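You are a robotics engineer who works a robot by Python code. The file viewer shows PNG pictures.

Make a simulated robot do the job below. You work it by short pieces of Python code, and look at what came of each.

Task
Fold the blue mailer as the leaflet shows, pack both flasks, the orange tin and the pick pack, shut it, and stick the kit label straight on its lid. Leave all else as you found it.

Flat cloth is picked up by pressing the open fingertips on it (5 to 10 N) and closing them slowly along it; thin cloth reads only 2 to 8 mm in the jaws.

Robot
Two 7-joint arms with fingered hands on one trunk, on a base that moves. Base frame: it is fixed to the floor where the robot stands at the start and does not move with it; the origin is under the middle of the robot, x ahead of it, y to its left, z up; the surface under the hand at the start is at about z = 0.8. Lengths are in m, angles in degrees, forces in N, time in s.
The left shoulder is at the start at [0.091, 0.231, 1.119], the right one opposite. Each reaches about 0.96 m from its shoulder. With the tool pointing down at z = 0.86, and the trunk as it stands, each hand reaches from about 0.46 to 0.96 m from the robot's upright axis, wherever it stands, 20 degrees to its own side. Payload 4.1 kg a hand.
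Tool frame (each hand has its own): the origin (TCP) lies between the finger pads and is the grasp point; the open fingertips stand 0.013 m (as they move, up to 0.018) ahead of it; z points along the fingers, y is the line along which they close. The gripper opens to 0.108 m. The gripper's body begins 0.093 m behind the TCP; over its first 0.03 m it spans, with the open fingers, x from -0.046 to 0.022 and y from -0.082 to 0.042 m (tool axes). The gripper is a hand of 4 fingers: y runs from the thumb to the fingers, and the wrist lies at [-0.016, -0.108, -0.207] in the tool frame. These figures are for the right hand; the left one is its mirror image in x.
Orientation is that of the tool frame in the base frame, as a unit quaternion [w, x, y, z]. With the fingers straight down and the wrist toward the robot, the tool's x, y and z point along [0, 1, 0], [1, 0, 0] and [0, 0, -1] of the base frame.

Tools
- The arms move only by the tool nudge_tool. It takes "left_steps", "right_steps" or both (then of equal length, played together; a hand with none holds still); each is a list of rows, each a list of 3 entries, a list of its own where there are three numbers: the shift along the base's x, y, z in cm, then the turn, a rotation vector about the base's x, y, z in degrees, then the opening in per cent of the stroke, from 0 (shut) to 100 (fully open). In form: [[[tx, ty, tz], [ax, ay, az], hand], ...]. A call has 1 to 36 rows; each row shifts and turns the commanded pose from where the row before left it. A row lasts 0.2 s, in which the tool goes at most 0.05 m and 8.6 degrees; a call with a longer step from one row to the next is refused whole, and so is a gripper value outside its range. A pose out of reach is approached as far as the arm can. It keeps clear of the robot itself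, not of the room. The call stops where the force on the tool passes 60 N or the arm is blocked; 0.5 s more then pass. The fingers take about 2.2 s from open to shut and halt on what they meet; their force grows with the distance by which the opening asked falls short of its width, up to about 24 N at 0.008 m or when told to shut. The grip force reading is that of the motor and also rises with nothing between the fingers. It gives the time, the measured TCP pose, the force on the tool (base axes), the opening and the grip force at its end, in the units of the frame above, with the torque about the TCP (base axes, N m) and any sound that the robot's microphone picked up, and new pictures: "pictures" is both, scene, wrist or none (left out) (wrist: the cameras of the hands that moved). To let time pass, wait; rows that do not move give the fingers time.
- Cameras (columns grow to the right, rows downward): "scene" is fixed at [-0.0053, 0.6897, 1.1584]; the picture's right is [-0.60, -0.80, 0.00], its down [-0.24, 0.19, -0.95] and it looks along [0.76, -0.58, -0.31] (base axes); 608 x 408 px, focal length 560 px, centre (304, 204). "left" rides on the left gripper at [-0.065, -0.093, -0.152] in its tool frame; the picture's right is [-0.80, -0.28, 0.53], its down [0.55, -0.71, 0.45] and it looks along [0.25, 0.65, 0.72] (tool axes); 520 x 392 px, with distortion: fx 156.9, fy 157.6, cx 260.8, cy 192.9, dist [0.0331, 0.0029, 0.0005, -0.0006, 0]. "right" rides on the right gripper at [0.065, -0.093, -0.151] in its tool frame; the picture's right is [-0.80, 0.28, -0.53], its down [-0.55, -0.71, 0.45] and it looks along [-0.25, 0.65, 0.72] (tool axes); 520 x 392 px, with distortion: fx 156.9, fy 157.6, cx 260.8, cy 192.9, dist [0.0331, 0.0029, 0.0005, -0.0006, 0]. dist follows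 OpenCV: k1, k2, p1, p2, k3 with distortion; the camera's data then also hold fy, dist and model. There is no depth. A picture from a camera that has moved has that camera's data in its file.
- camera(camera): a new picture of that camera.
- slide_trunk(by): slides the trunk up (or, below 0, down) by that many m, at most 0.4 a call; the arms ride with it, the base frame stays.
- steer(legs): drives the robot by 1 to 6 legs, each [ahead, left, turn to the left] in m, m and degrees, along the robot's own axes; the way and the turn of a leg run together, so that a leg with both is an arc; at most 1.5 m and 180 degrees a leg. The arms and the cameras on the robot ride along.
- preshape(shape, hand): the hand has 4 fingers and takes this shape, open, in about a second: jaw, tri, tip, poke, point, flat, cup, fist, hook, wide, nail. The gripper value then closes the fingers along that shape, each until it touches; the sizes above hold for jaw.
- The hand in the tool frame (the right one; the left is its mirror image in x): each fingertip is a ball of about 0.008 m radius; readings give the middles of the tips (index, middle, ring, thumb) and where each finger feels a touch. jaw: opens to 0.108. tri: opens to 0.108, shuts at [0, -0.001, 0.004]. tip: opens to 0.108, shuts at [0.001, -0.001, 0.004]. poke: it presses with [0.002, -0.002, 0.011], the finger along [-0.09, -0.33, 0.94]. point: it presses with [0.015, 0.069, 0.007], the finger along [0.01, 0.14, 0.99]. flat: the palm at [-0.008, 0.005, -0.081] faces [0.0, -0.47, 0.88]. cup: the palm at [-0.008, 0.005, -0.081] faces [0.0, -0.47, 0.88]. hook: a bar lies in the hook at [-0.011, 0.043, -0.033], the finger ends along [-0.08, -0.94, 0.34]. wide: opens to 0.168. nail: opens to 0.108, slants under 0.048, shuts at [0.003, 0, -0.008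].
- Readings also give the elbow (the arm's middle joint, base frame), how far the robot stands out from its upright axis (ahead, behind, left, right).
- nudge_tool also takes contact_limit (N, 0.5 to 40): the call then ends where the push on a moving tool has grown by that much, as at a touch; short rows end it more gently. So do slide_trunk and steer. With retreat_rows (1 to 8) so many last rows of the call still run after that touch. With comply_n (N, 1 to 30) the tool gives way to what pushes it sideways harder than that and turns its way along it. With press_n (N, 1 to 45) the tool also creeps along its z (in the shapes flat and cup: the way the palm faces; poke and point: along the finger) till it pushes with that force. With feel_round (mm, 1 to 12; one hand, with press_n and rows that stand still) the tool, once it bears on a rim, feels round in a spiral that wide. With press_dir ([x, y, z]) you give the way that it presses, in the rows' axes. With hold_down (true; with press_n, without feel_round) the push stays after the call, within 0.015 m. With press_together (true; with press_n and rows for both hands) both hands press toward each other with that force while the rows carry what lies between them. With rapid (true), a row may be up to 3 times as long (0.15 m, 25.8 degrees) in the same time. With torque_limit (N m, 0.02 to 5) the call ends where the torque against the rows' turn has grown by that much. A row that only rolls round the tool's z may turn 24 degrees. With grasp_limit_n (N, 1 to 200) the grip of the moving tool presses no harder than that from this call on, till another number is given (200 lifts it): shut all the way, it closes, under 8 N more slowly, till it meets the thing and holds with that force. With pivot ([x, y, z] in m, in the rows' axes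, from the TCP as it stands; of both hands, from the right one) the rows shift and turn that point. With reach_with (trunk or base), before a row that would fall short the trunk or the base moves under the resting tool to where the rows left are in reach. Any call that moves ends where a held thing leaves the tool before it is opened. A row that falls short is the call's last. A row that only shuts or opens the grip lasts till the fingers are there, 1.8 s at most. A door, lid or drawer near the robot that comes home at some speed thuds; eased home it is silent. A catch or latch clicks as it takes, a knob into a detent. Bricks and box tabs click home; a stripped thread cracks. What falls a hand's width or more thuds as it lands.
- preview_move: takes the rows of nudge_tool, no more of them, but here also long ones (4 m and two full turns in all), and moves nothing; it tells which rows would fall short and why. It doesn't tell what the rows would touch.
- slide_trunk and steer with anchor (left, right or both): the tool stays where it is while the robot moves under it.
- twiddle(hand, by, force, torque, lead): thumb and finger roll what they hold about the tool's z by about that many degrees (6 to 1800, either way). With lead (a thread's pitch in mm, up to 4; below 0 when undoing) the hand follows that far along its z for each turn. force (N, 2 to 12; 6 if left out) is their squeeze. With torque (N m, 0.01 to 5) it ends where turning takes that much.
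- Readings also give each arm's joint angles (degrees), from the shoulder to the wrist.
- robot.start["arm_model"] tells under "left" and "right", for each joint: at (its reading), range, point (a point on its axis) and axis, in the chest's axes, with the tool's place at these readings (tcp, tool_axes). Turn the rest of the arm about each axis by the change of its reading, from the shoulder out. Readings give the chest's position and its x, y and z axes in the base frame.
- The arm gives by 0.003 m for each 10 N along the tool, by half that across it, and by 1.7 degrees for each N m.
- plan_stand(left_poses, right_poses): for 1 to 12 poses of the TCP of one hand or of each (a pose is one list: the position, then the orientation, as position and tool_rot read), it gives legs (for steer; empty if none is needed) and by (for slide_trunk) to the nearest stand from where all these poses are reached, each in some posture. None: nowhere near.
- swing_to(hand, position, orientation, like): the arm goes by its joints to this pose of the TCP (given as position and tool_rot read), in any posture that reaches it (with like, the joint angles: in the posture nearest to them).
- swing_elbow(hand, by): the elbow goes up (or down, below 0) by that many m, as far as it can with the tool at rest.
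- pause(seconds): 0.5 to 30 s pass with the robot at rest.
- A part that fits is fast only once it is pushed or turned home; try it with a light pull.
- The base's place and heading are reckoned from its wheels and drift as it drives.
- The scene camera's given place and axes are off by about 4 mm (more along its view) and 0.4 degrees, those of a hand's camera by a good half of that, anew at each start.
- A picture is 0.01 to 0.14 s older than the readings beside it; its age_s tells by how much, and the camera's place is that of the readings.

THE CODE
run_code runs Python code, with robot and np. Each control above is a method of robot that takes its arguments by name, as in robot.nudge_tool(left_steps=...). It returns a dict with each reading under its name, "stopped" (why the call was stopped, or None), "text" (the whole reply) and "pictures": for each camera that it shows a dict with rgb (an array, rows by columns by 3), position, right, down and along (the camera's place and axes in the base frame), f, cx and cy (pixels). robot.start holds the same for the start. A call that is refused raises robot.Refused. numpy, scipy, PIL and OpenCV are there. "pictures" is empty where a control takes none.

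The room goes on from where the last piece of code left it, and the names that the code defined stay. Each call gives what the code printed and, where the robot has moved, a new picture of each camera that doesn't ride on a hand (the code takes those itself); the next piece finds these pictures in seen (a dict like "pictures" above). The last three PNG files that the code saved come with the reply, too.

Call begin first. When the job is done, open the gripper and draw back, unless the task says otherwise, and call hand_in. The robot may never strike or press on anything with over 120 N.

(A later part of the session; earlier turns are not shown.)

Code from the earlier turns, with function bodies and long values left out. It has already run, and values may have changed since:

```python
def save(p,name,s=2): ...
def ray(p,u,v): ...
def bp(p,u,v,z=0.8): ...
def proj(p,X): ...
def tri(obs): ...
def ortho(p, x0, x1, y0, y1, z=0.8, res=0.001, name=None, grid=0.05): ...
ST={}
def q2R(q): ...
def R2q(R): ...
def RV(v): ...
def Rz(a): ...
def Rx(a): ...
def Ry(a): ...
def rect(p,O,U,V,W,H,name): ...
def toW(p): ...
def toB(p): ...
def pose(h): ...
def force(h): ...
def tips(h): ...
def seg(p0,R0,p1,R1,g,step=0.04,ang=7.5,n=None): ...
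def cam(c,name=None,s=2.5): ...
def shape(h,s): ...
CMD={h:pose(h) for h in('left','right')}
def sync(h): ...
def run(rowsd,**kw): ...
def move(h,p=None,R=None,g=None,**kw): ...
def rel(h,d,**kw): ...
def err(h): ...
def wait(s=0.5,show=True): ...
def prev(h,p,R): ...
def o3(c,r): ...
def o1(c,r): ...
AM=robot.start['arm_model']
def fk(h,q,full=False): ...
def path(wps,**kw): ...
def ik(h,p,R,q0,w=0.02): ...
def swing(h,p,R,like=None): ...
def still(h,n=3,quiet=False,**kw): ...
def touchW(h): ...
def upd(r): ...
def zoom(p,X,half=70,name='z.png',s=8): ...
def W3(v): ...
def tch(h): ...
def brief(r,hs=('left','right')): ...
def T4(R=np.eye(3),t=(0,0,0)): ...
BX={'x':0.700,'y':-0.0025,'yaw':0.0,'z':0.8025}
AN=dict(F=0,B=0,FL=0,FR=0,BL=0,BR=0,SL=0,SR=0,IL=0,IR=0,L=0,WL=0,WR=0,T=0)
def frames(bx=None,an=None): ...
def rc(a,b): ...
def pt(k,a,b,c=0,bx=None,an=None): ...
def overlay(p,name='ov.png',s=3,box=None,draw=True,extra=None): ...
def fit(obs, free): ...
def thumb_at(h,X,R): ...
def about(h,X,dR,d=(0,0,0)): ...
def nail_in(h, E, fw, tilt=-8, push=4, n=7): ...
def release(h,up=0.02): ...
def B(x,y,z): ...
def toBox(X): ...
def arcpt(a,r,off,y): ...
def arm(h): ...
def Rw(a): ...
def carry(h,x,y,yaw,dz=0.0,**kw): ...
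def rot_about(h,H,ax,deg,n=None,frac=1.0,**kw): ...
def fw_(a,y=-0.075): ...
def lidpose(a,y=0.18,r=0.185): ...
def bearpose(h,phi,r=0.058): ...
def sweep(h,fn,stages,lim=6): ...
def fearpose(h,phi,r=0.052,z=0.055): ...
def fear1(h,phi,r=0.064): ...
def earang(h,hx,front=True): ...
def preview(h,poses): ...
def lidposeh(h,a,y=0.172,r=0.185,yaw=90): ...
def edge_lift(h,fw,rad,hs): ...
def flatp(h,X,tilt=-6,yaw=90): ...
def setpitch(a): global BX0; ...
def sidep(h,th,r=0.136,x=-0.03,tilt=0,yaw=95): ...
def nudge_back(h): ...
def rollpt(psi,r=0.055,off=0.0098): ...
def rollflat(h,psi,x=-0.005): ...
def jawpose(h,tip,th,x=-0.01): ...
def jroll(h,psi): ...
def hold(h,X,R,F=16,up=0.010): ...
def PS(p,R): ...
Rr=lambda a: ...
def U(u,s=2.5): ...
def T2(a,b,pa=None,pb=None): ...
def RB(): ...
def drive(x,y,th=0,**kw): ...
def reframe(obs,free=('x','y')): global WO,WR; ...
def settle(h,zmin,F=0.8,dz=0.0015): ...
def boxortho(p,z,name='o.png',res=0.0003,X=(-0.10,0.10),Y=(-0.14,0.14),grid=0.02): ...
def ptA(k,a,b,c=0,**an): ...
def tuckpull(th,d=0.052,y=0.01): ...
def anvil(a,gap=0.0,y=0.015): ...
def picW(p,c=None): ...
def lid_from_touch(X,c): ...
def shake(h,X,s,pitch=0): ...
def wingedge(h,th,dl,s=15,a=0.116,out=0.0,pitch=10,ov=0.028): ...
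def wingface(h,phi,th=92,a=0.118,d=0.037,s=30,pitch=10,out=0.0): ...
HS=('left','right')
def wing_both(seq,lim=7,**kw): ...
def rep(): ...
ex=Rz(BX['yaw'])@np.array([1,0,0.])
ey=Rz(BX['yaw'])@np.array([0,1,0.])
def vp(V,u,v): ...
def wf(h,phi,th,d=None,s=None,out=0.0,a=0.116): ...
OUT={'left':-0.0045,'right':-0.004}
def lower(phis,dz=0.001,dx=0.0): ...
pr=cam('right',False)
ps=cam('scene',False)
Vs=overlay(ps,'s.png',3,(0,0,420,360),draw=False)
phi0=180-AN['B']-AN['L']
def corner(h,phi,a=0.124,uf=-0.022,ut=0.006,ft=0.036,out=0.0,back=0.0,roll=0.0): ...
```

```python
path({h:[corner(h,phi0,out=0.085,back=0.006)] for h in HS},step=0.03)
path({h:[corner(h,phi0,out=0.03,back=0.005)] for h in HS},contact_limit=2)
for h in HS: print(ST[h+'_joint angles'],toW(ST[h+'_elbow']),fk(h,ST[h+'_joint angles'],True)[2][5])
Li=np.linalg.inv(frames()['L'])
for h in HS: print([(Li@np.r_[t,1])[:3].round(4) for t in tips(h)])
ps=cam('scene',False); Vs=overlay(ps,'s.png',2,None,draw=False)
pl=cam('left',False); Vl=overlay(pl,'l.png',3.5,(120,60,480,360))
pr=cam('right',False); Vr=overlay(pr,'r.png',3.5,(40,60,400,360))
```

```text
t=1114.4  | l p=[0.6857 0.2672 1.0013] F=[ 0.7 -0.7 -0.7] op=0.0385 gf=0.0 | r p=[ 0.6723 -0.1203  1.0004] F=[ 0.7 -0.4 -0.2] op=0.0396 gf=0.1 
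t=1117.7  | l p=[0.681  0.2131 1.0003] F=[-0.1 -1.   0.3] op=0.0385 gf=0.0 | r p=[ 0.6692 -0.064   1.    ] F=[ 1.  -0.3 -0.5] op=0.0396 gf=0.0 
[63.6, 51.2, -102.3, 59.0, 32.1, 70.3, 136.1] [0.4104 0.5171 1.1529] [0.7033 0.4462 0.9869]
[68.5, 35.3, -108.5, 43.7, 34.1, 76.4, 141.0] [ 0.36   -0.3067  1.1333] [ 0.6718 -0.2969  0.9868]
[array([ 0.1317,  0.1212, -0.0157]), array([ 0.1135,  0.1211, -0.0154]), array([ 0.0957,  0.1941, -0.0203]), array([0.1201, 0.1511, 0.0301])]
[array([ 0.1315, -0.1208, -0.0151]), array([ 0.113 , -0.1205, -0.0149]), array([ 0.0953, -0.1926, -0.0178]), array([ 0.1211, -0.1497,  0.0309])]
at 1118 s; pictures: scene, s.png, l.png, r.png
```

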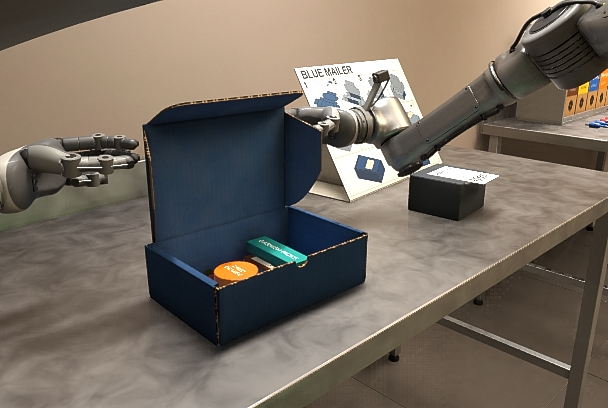

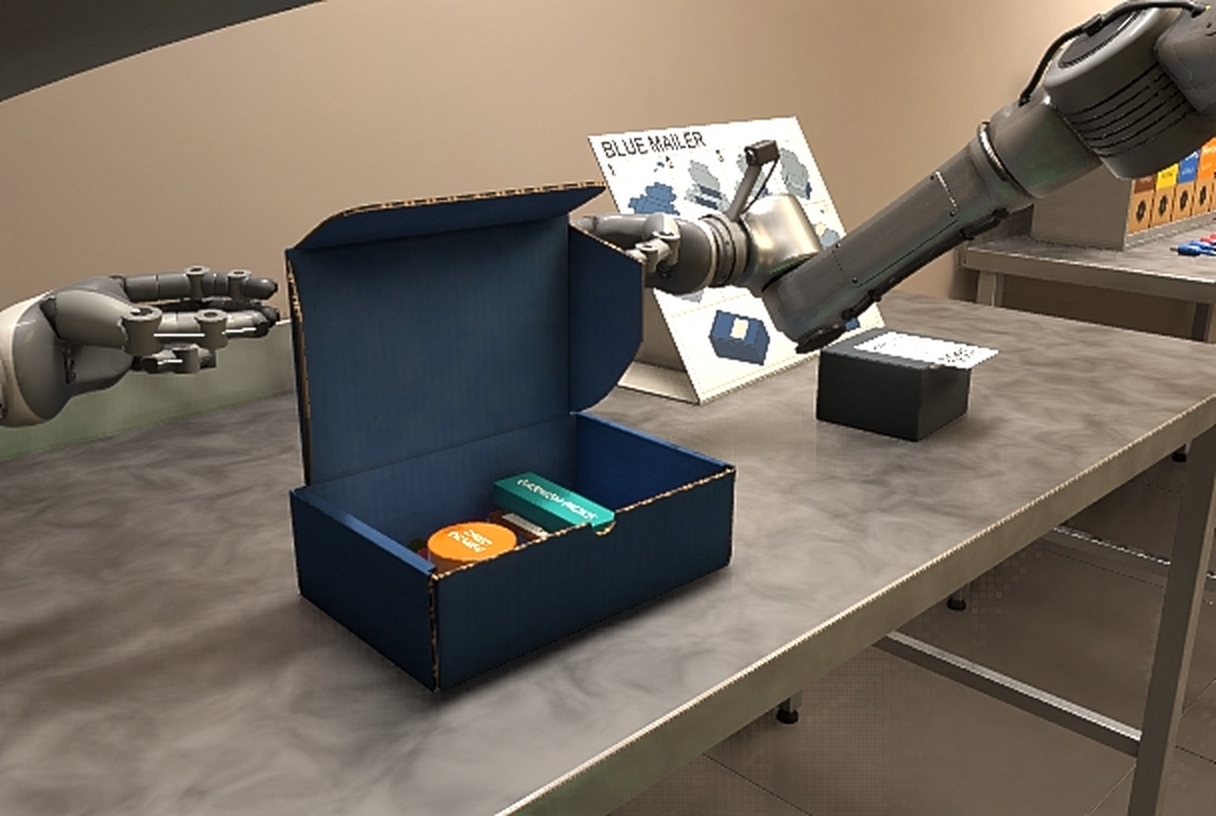

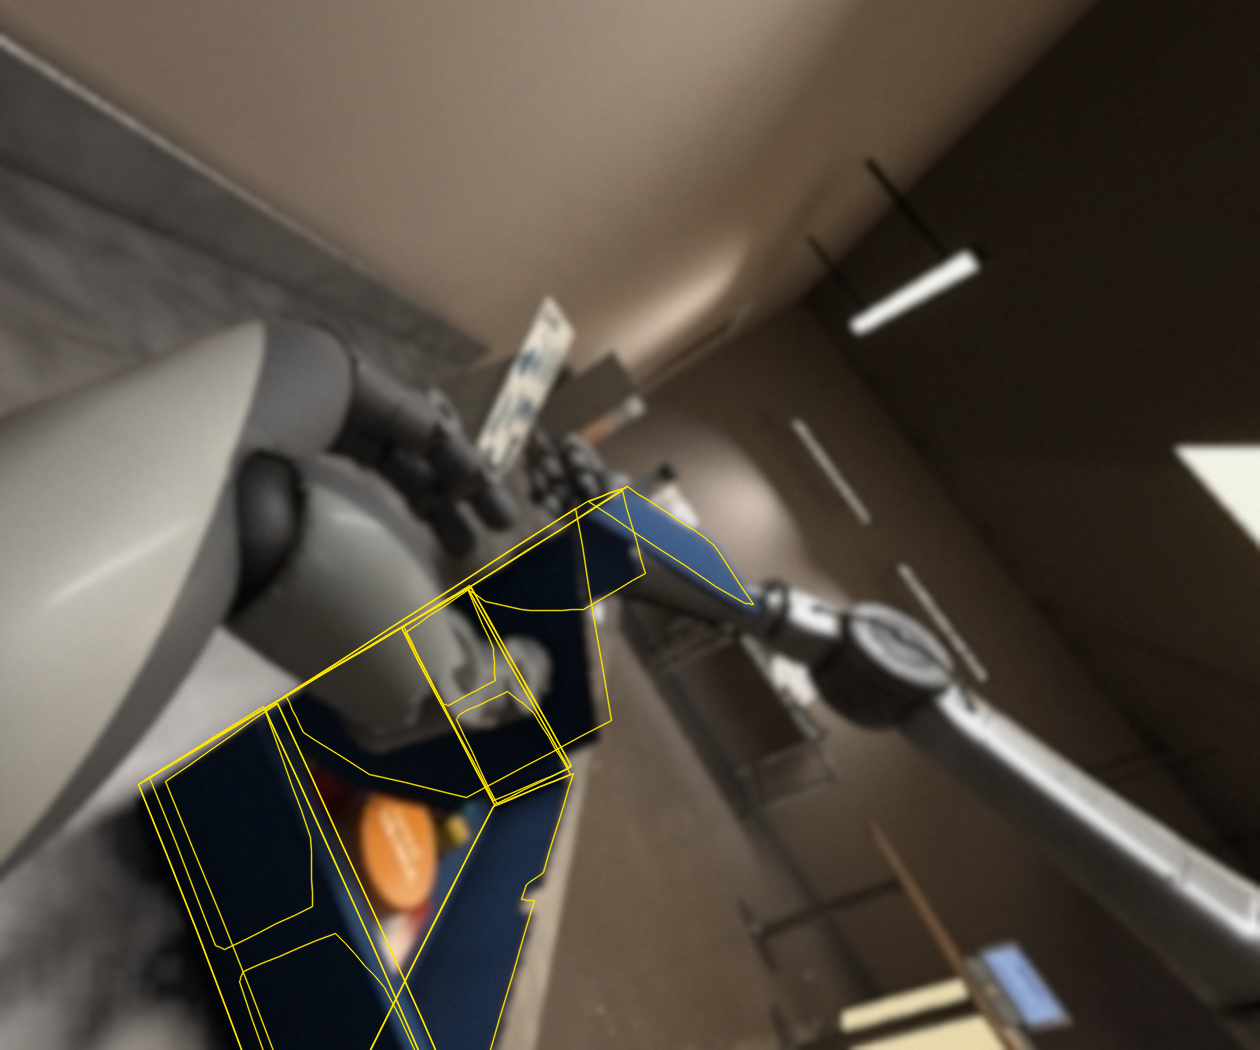

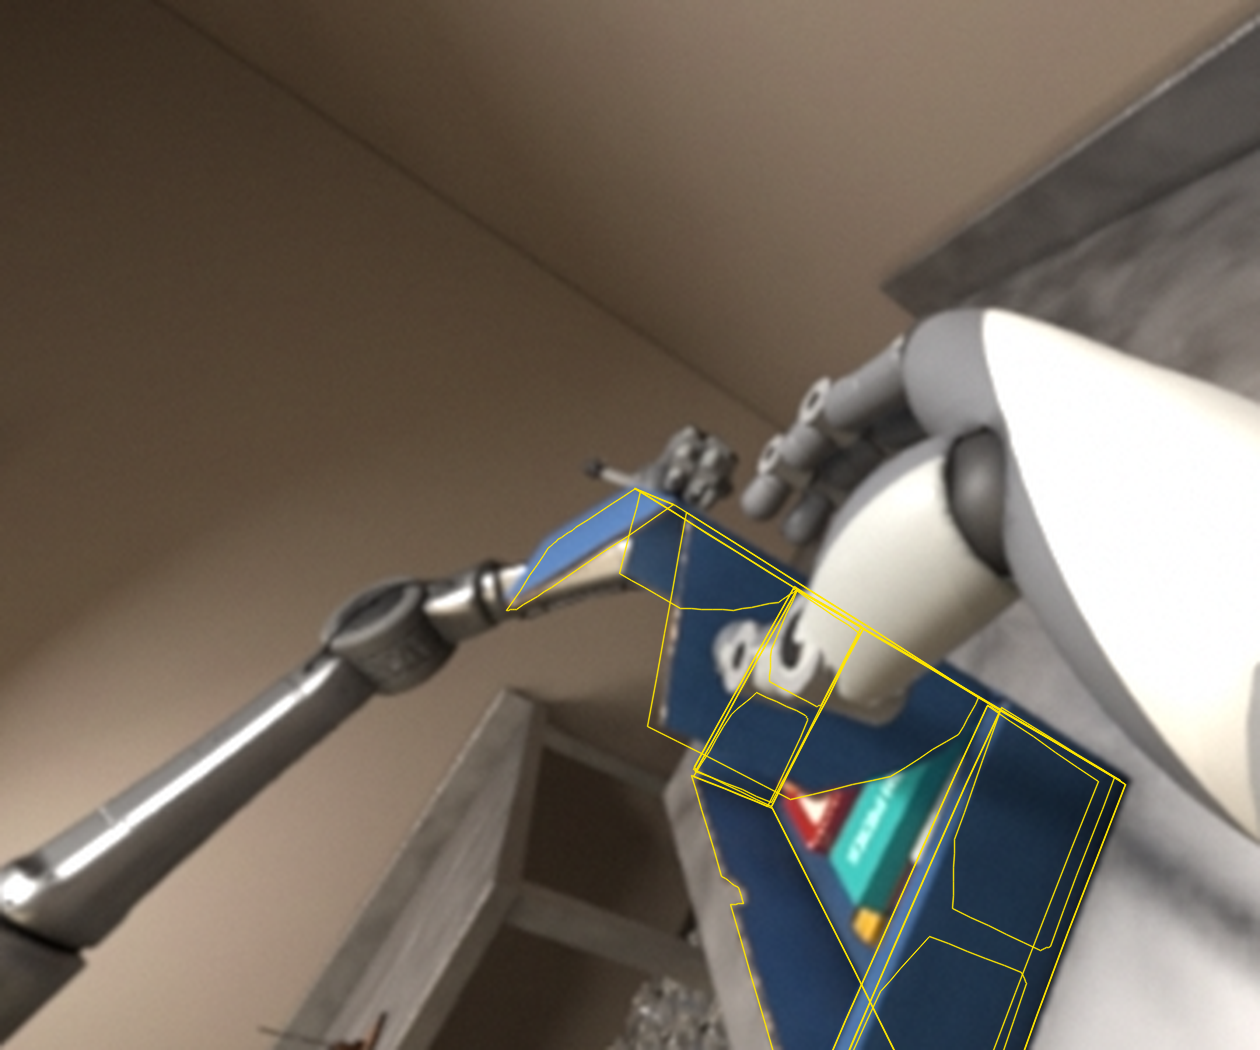

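```python
def corner2(h,phi,**kw):
    p,R,g=corner(h,phi,**kw); b=np.interp(phi,[50,91],[30,0]); sg=1 if h=='left' else -1
    best=max((R@RV(np.array([0,s*b,0.])) for s in(1,-1)),key=lambda M:(M@np.array([0,-0.108,-0.207]))[2])
    return p+(R-best)@np.array([0,0,0.0035]),best,g
for h in HS: preview(h,[corner2(h,ph)[:2] for ph in (90,75,60,45,30)])
path({h:[corner2(h,phi0,out=0.012,back=0.003,ut=0.005)] for h in HS},quiet=True); rep()
path({h:[corner2(h,phi0,back=0.001,ut=0.005)] for h in HS},quiet=True); rep()
def lower2(phis):
    for ph in phis:
        path({h:[corner2(h,ph,a=np.interp(ph,[60,91],[0.118,0.124]),ut=0.005)] for h in HS},quiet=True); print(ph,end=' '); rep()
lower2([86,80,73,66])
AN['L']=180-AN['B']-66; AN['WL']=AN['WR']=92
ps=cam('scene',False); Vs=overlay(ps,'s.png',3,(60,40,480,400))
pl=cam('left',False); Vl=overlay(pl,'l.png',3.5,(120,90,480,390),draw=False)
pr=cam('right',False); Vr=overlay(pr,'r.png',3.5,(40,90,400,390),draw=False)
```

```text
every row is in reach
left fingertips at the last pose, as now bent (base frame): [[0.563, 0.407, 0.949], [0.578, 0.416, 0.946], [0.559, 0.487, 0.958], [0.546, 0.44, 0.907]]
every row is in reach
right fingertips at the last pose, as now bent (base frame): [[0.578, 0.234, 0.95], [0.594, 0.227, 0.946], [0.589, 0.154, 0.957], [0.567, 0.199, 0.908]]
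[[array([0.041, 0.127, 0.204])], [array([ 0.041, -0.126,  0.204])]] [ 0.9 -0.1 -0.6] [ 0.6 -0.2 -0.5]
[[array([0.047, 0.114, 0.199])], [array([ 0.048, -0.114,  0.201])]] [ 0.4  1.3 -1.4] [-0.2 -2.5  0.5]
86 [[array([0.037, 0.112, 0.194])], [array([ 0.036, -0.112,  0.195])]] [-0.8  2.4  1.9] [ 0.8 -2.3  1.8]
80 [[array([0.026, 0.111, 0.19 ])], [array([ 0.022, -0.113,  0.189])]] [0.4 2.  1.1] [-0.9 -1.   0.4]
73 [[array([0.012, 0.114, 0.182])], [array([ 0.042, -0.09 ,  0.201]), array([ 0.009, -0.114,  0.18 ])]] [-0.   0.8  1.4] [-0.4 -0.6  1.3]
66 [[array([-0.001,  0.112,  0.169])], [array([ 0.028, -0.088,  0.195]), array([-0.001, -0.113,  0.17 ])]] [-0.4  1.6  1.5] [-0.3 -1.5  2.4]
at 1123 s; pictures: scene, s.png, l.png, r.png
```

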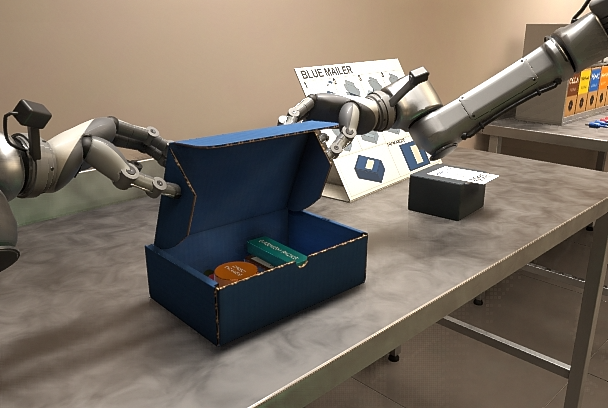

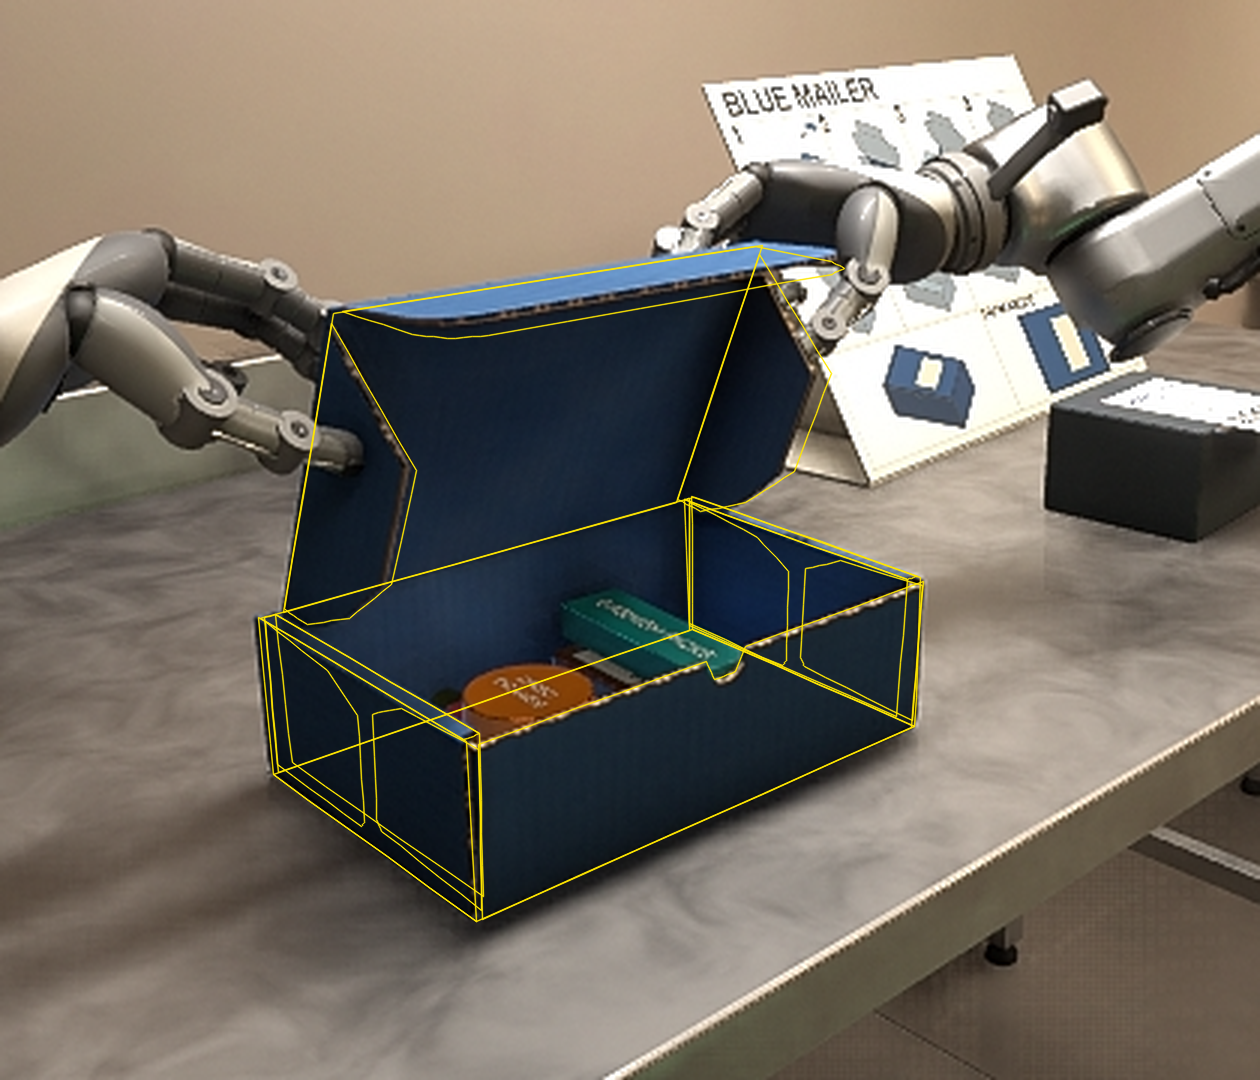

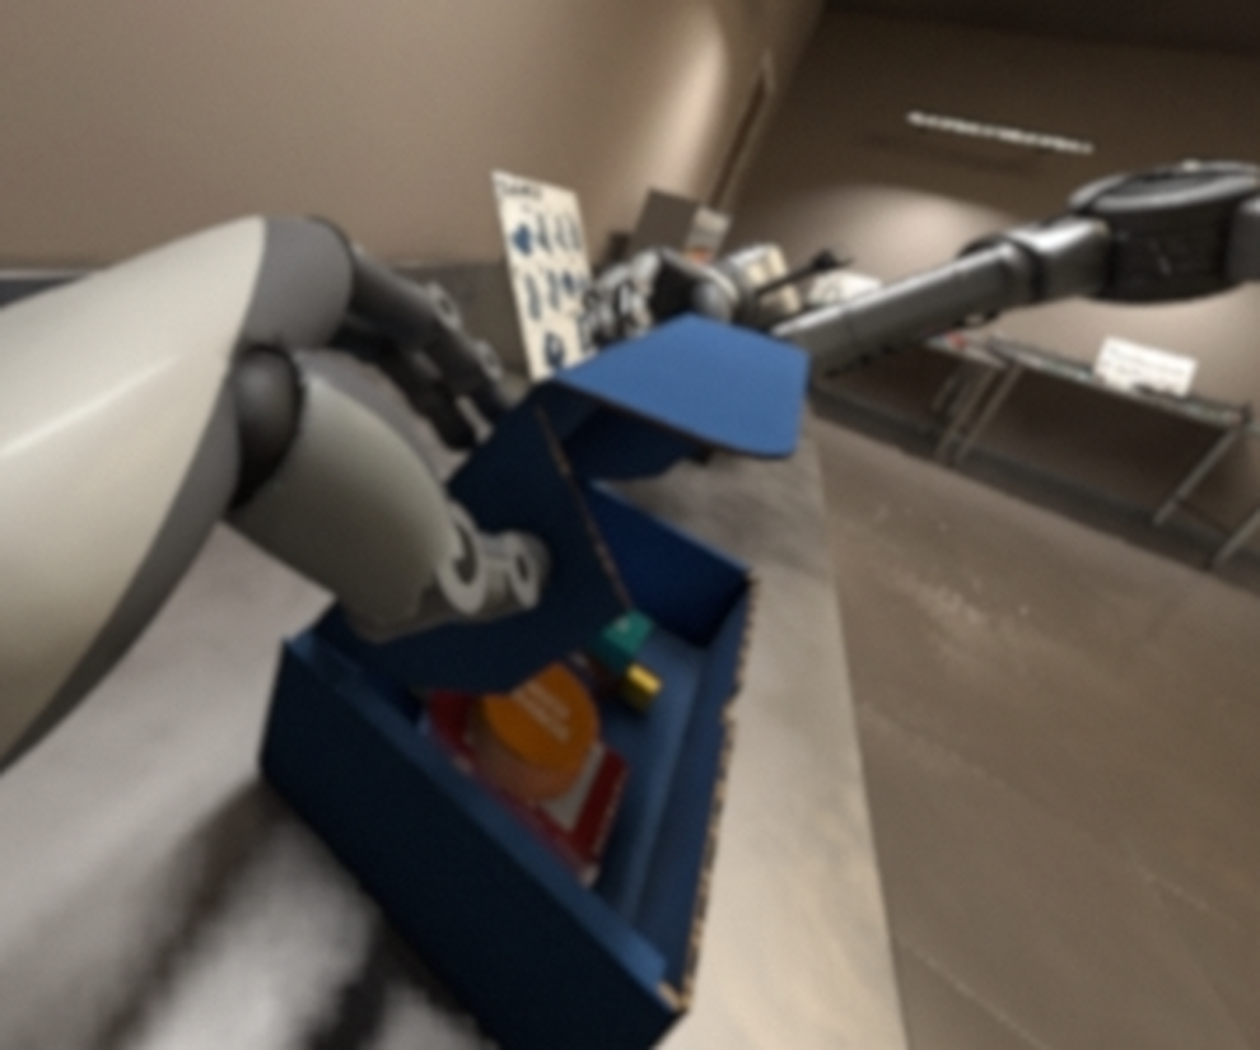

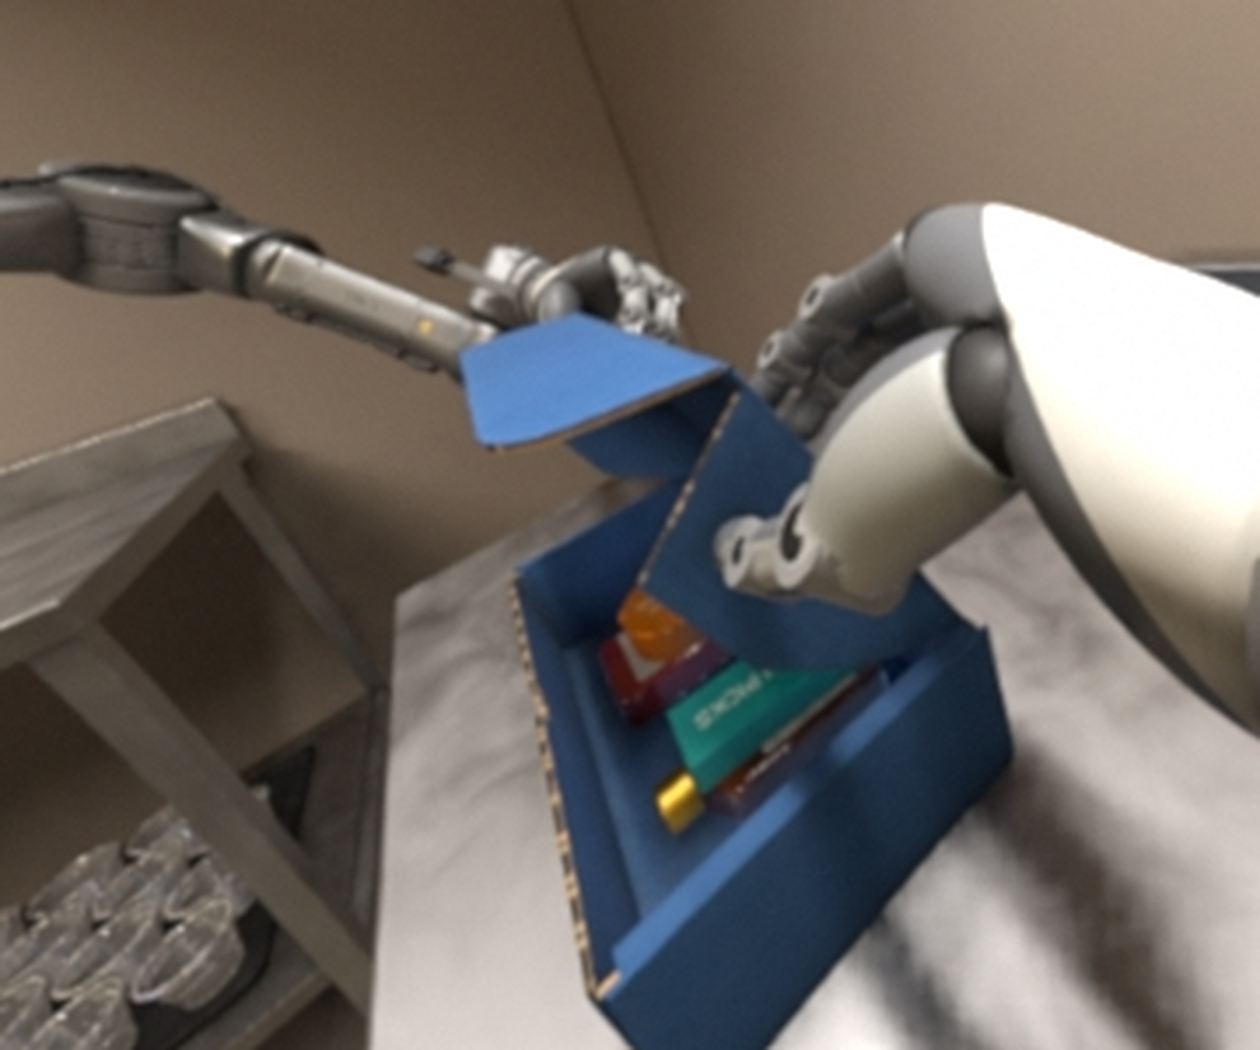

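```python
lower2([59,52,45])
for h in HS: print(ST[h+'_joint angles'],toW(ST[h+'_elbow']),fk(h,ST[h+'_joint angles'],True)[2][4:6])
AN['L']=180-AN['B']-45
ps=cam('scene',False); Vs=overlay(ps,'s.png',3,(60,40,480,400),draw=False)
pl=cam('left',False); Vl=overlay(pl,'l.png',3.5,(120,90,480,390),draw=False)
pr=cam('right',False); Vr=overlay(pr,'r.png',3.5,(40,90,400,390),draw=False)
```

```text
59 [[array([-0.01 ,  0.113,  0.157])], [array([ 0.017, -0.089,  0.187]), array([-0.012, -0.114,  0.159])]] [-0.3  1.4  0.6] [ 1.  -2.8  2.1]
52 [[array([-0.017,  0.114,  0.149])], [array([ 0.003, -0.087,  0.177]), array([-0.02 , -0.113,  0.148])]] [-0.4  2.8  0.6] [-0.5 -2.2  3. ]
45 [[array([-0.02 ,  0.114,  0.147])], [array([ 0.004, -0.088,  0.176]), array([-0.018, -0.114,  0.147])]] [-0.5  1.9 -0.1] [ 0.1 -1.6  2.7]
[45.0, 67.3, -74.3, 102.6, 20.1, 21.0, 77.4] [0.3177 0.6203 1.1483] [[0.396  0.5664 1.0917]
 [0.5587 0.4078 1.0371]]
[54.6, 56.5, -81.4, 95.2, 16.5, 22.9, 81.9] [ 0.2618 -0.4295  1.1379] [[ 0.3474 -0.3839  1.0855]
 [ 0.5291 -0.2453  1.0363]]
at 1125 s; pictures: scene, s.png, l.png, r.png
```

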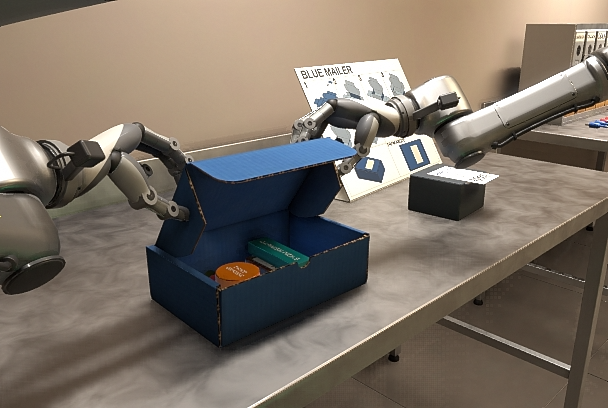

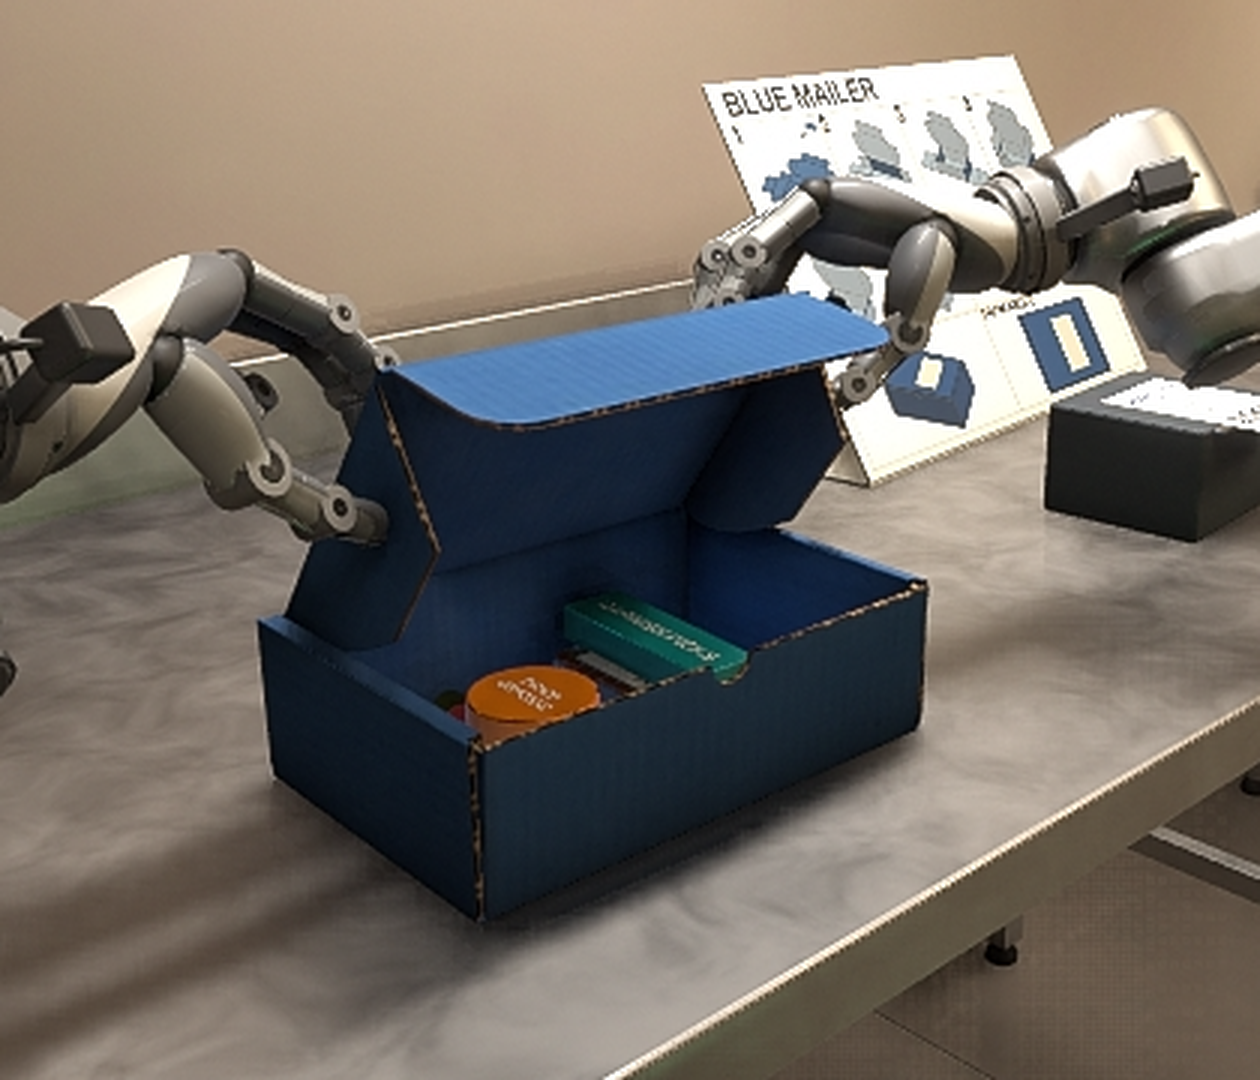

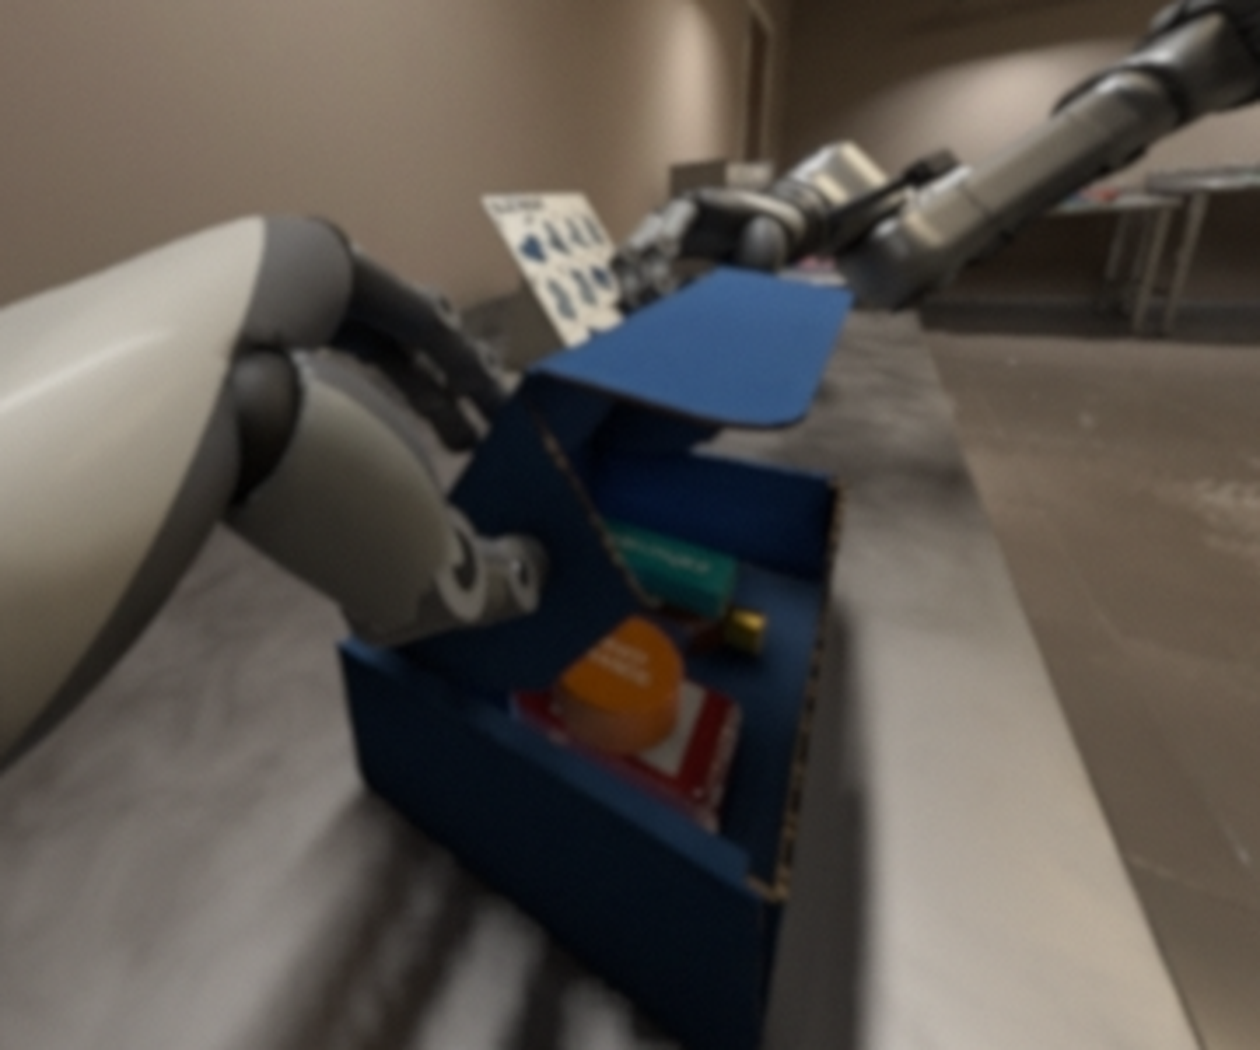

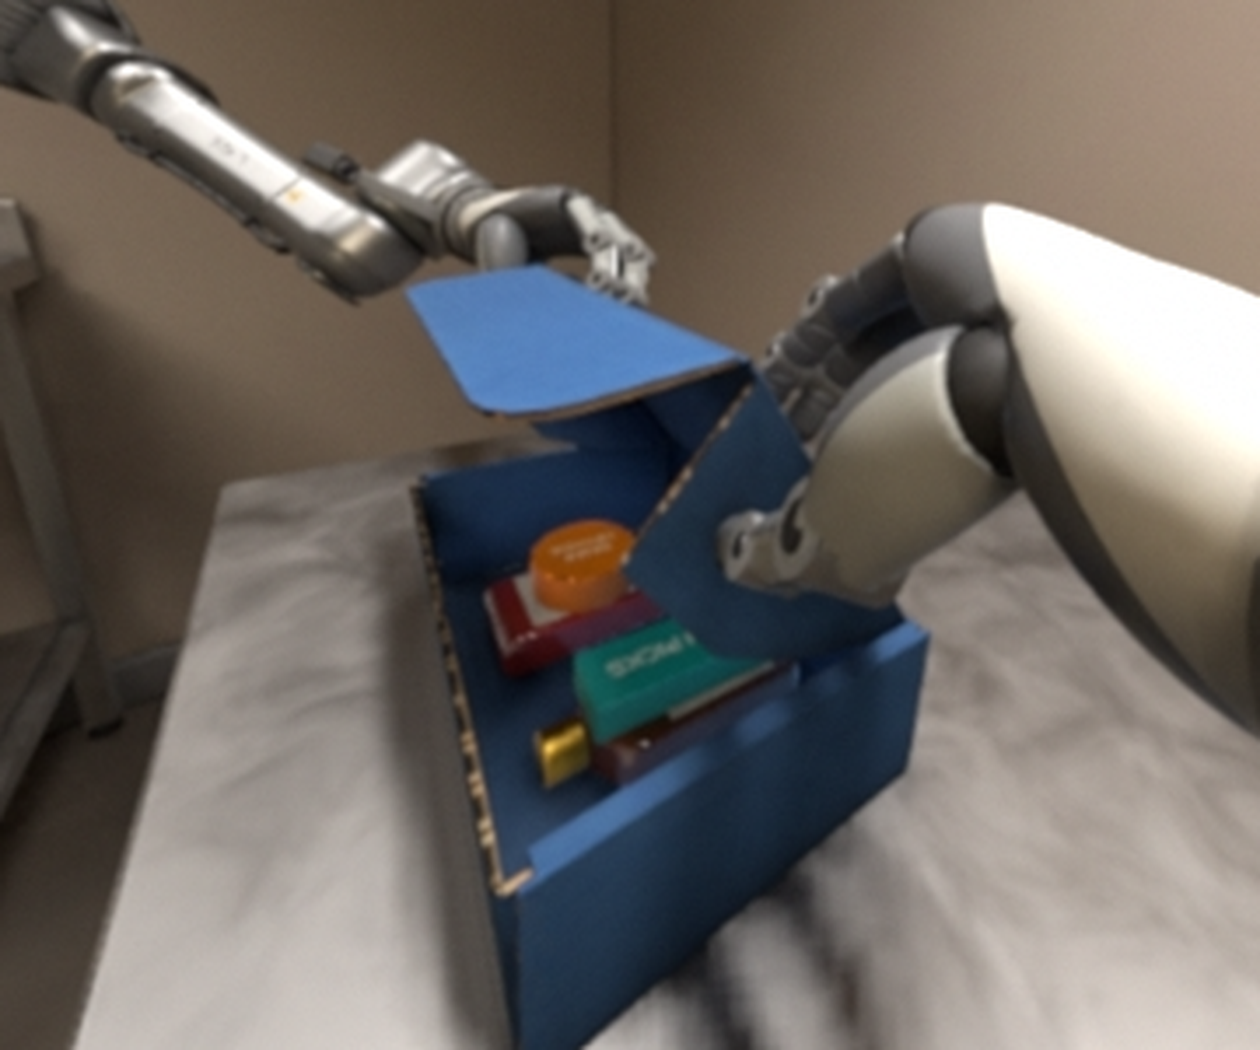

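```python
import inspect
print(BX,AN)
for h in ['left','right']:
    print(h,pose(h),CMD[h] if h in CMD else None)
```

```text
{'x': 0.5987, 'y': 0.0771, 'yaw': -2.2, 'z': 0.8015, 'pitch': 0} {'F': np.float64(87.07038830829946), 'B': np.float64(90.83273483809788), 'FL': 90, 'FR': 90, 'BL': 90, 'BR': 90, 'SL': 90, 'SR': 90, 'IL': 180, 'IR': 180, 'L': np.float64(44.16726516190212), 'WL': 92, 'WR': 92, 'T': np.float64(66.65895586358705)}
left (array([0.6009, 0.1858, 0.9655]), array([[ 0.7524,  0.6517, -0.0954],
       [ 0.3779, -0.5457, -0.7479],
       [-0.5395,  0.5267, -0.6569]])) (array([0.6009, 0.1858, 0.9655]), array([[ 0.7524,  0.6517, -0.0954],
       [ 0.3779, -0.5457, -0.7479],
       [-0.5395,  0.5267, -0.6569]]))
right (array([ 0.5921, -0.0315,  0.9639]), array([[-0.7196,  0.6942, -0.0182],
       [ 0.4443,  0.4804,  0.7562],
       [ 0.5337,  0.5361, -0.6541]])) (array([ 0.5921, -0.0315,  0.9639]), array([[-0.7196,  0.6942, -0.0182],
       [ 0.4443,  0.4804,  0.7562],
       [ 0.5337,  0.5361, -0.6541]]))
at 1125 s; pictures: none, as the robot has not moved
```

```python
for h in HS:
    print(h,ST[h+'_joint angles'],AM[h]['range'], ST.get(h+'_elbow'))
    preview(h,[corner2(h,ph,a=0.118,ut=0.005)[:2] for ph in (50,45,40,35,30)])
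for c in ['scene','left','right']: cam(c,s=2)
```

```text
left [45.0, 67.3, -74.3, 102.6, 20.1, 21.0, 77.4] [[-66.0, 170.0], [-23.0, 147.0], [-147.0, 147.0], [2.0, 144.0], [-164.0, 164.0], [-115.0, 115.0], [-172.0, 172.0]] [0.2503, 0.8249, 1.1483]
every row is in reach
left fingertips at the last pose, as now bent (base frame): [[0.566, 0.407, 0.946], [0.581, 0.416, 0.942], [0.562, 0.487, 0.954], [0.55, 0.439, 0.903]]
right [54.6, 56.5, -81.4, 95.2, 16.5, 22.9, 81.9] [[-66.0, 170.0], [-23.0, 147.0], [-147.0, 147.0], [2.0, 144.0], [-164.0, 164.0], [-115.0, 115.0], [-172.0, 172.0]] [0.3319, -0.2232, 1.1379]
every row is in reach
right fingertips at the last pose, as now bent (base frame): [[0.582, 0.234, 0.946], [0.599, 0.228, 0.943], [0.593, 0.155, 0.954], [0.573, 0.202, 0.905]]
at 1125 s; pictures: scene, scene.png, left.png, right.png
```

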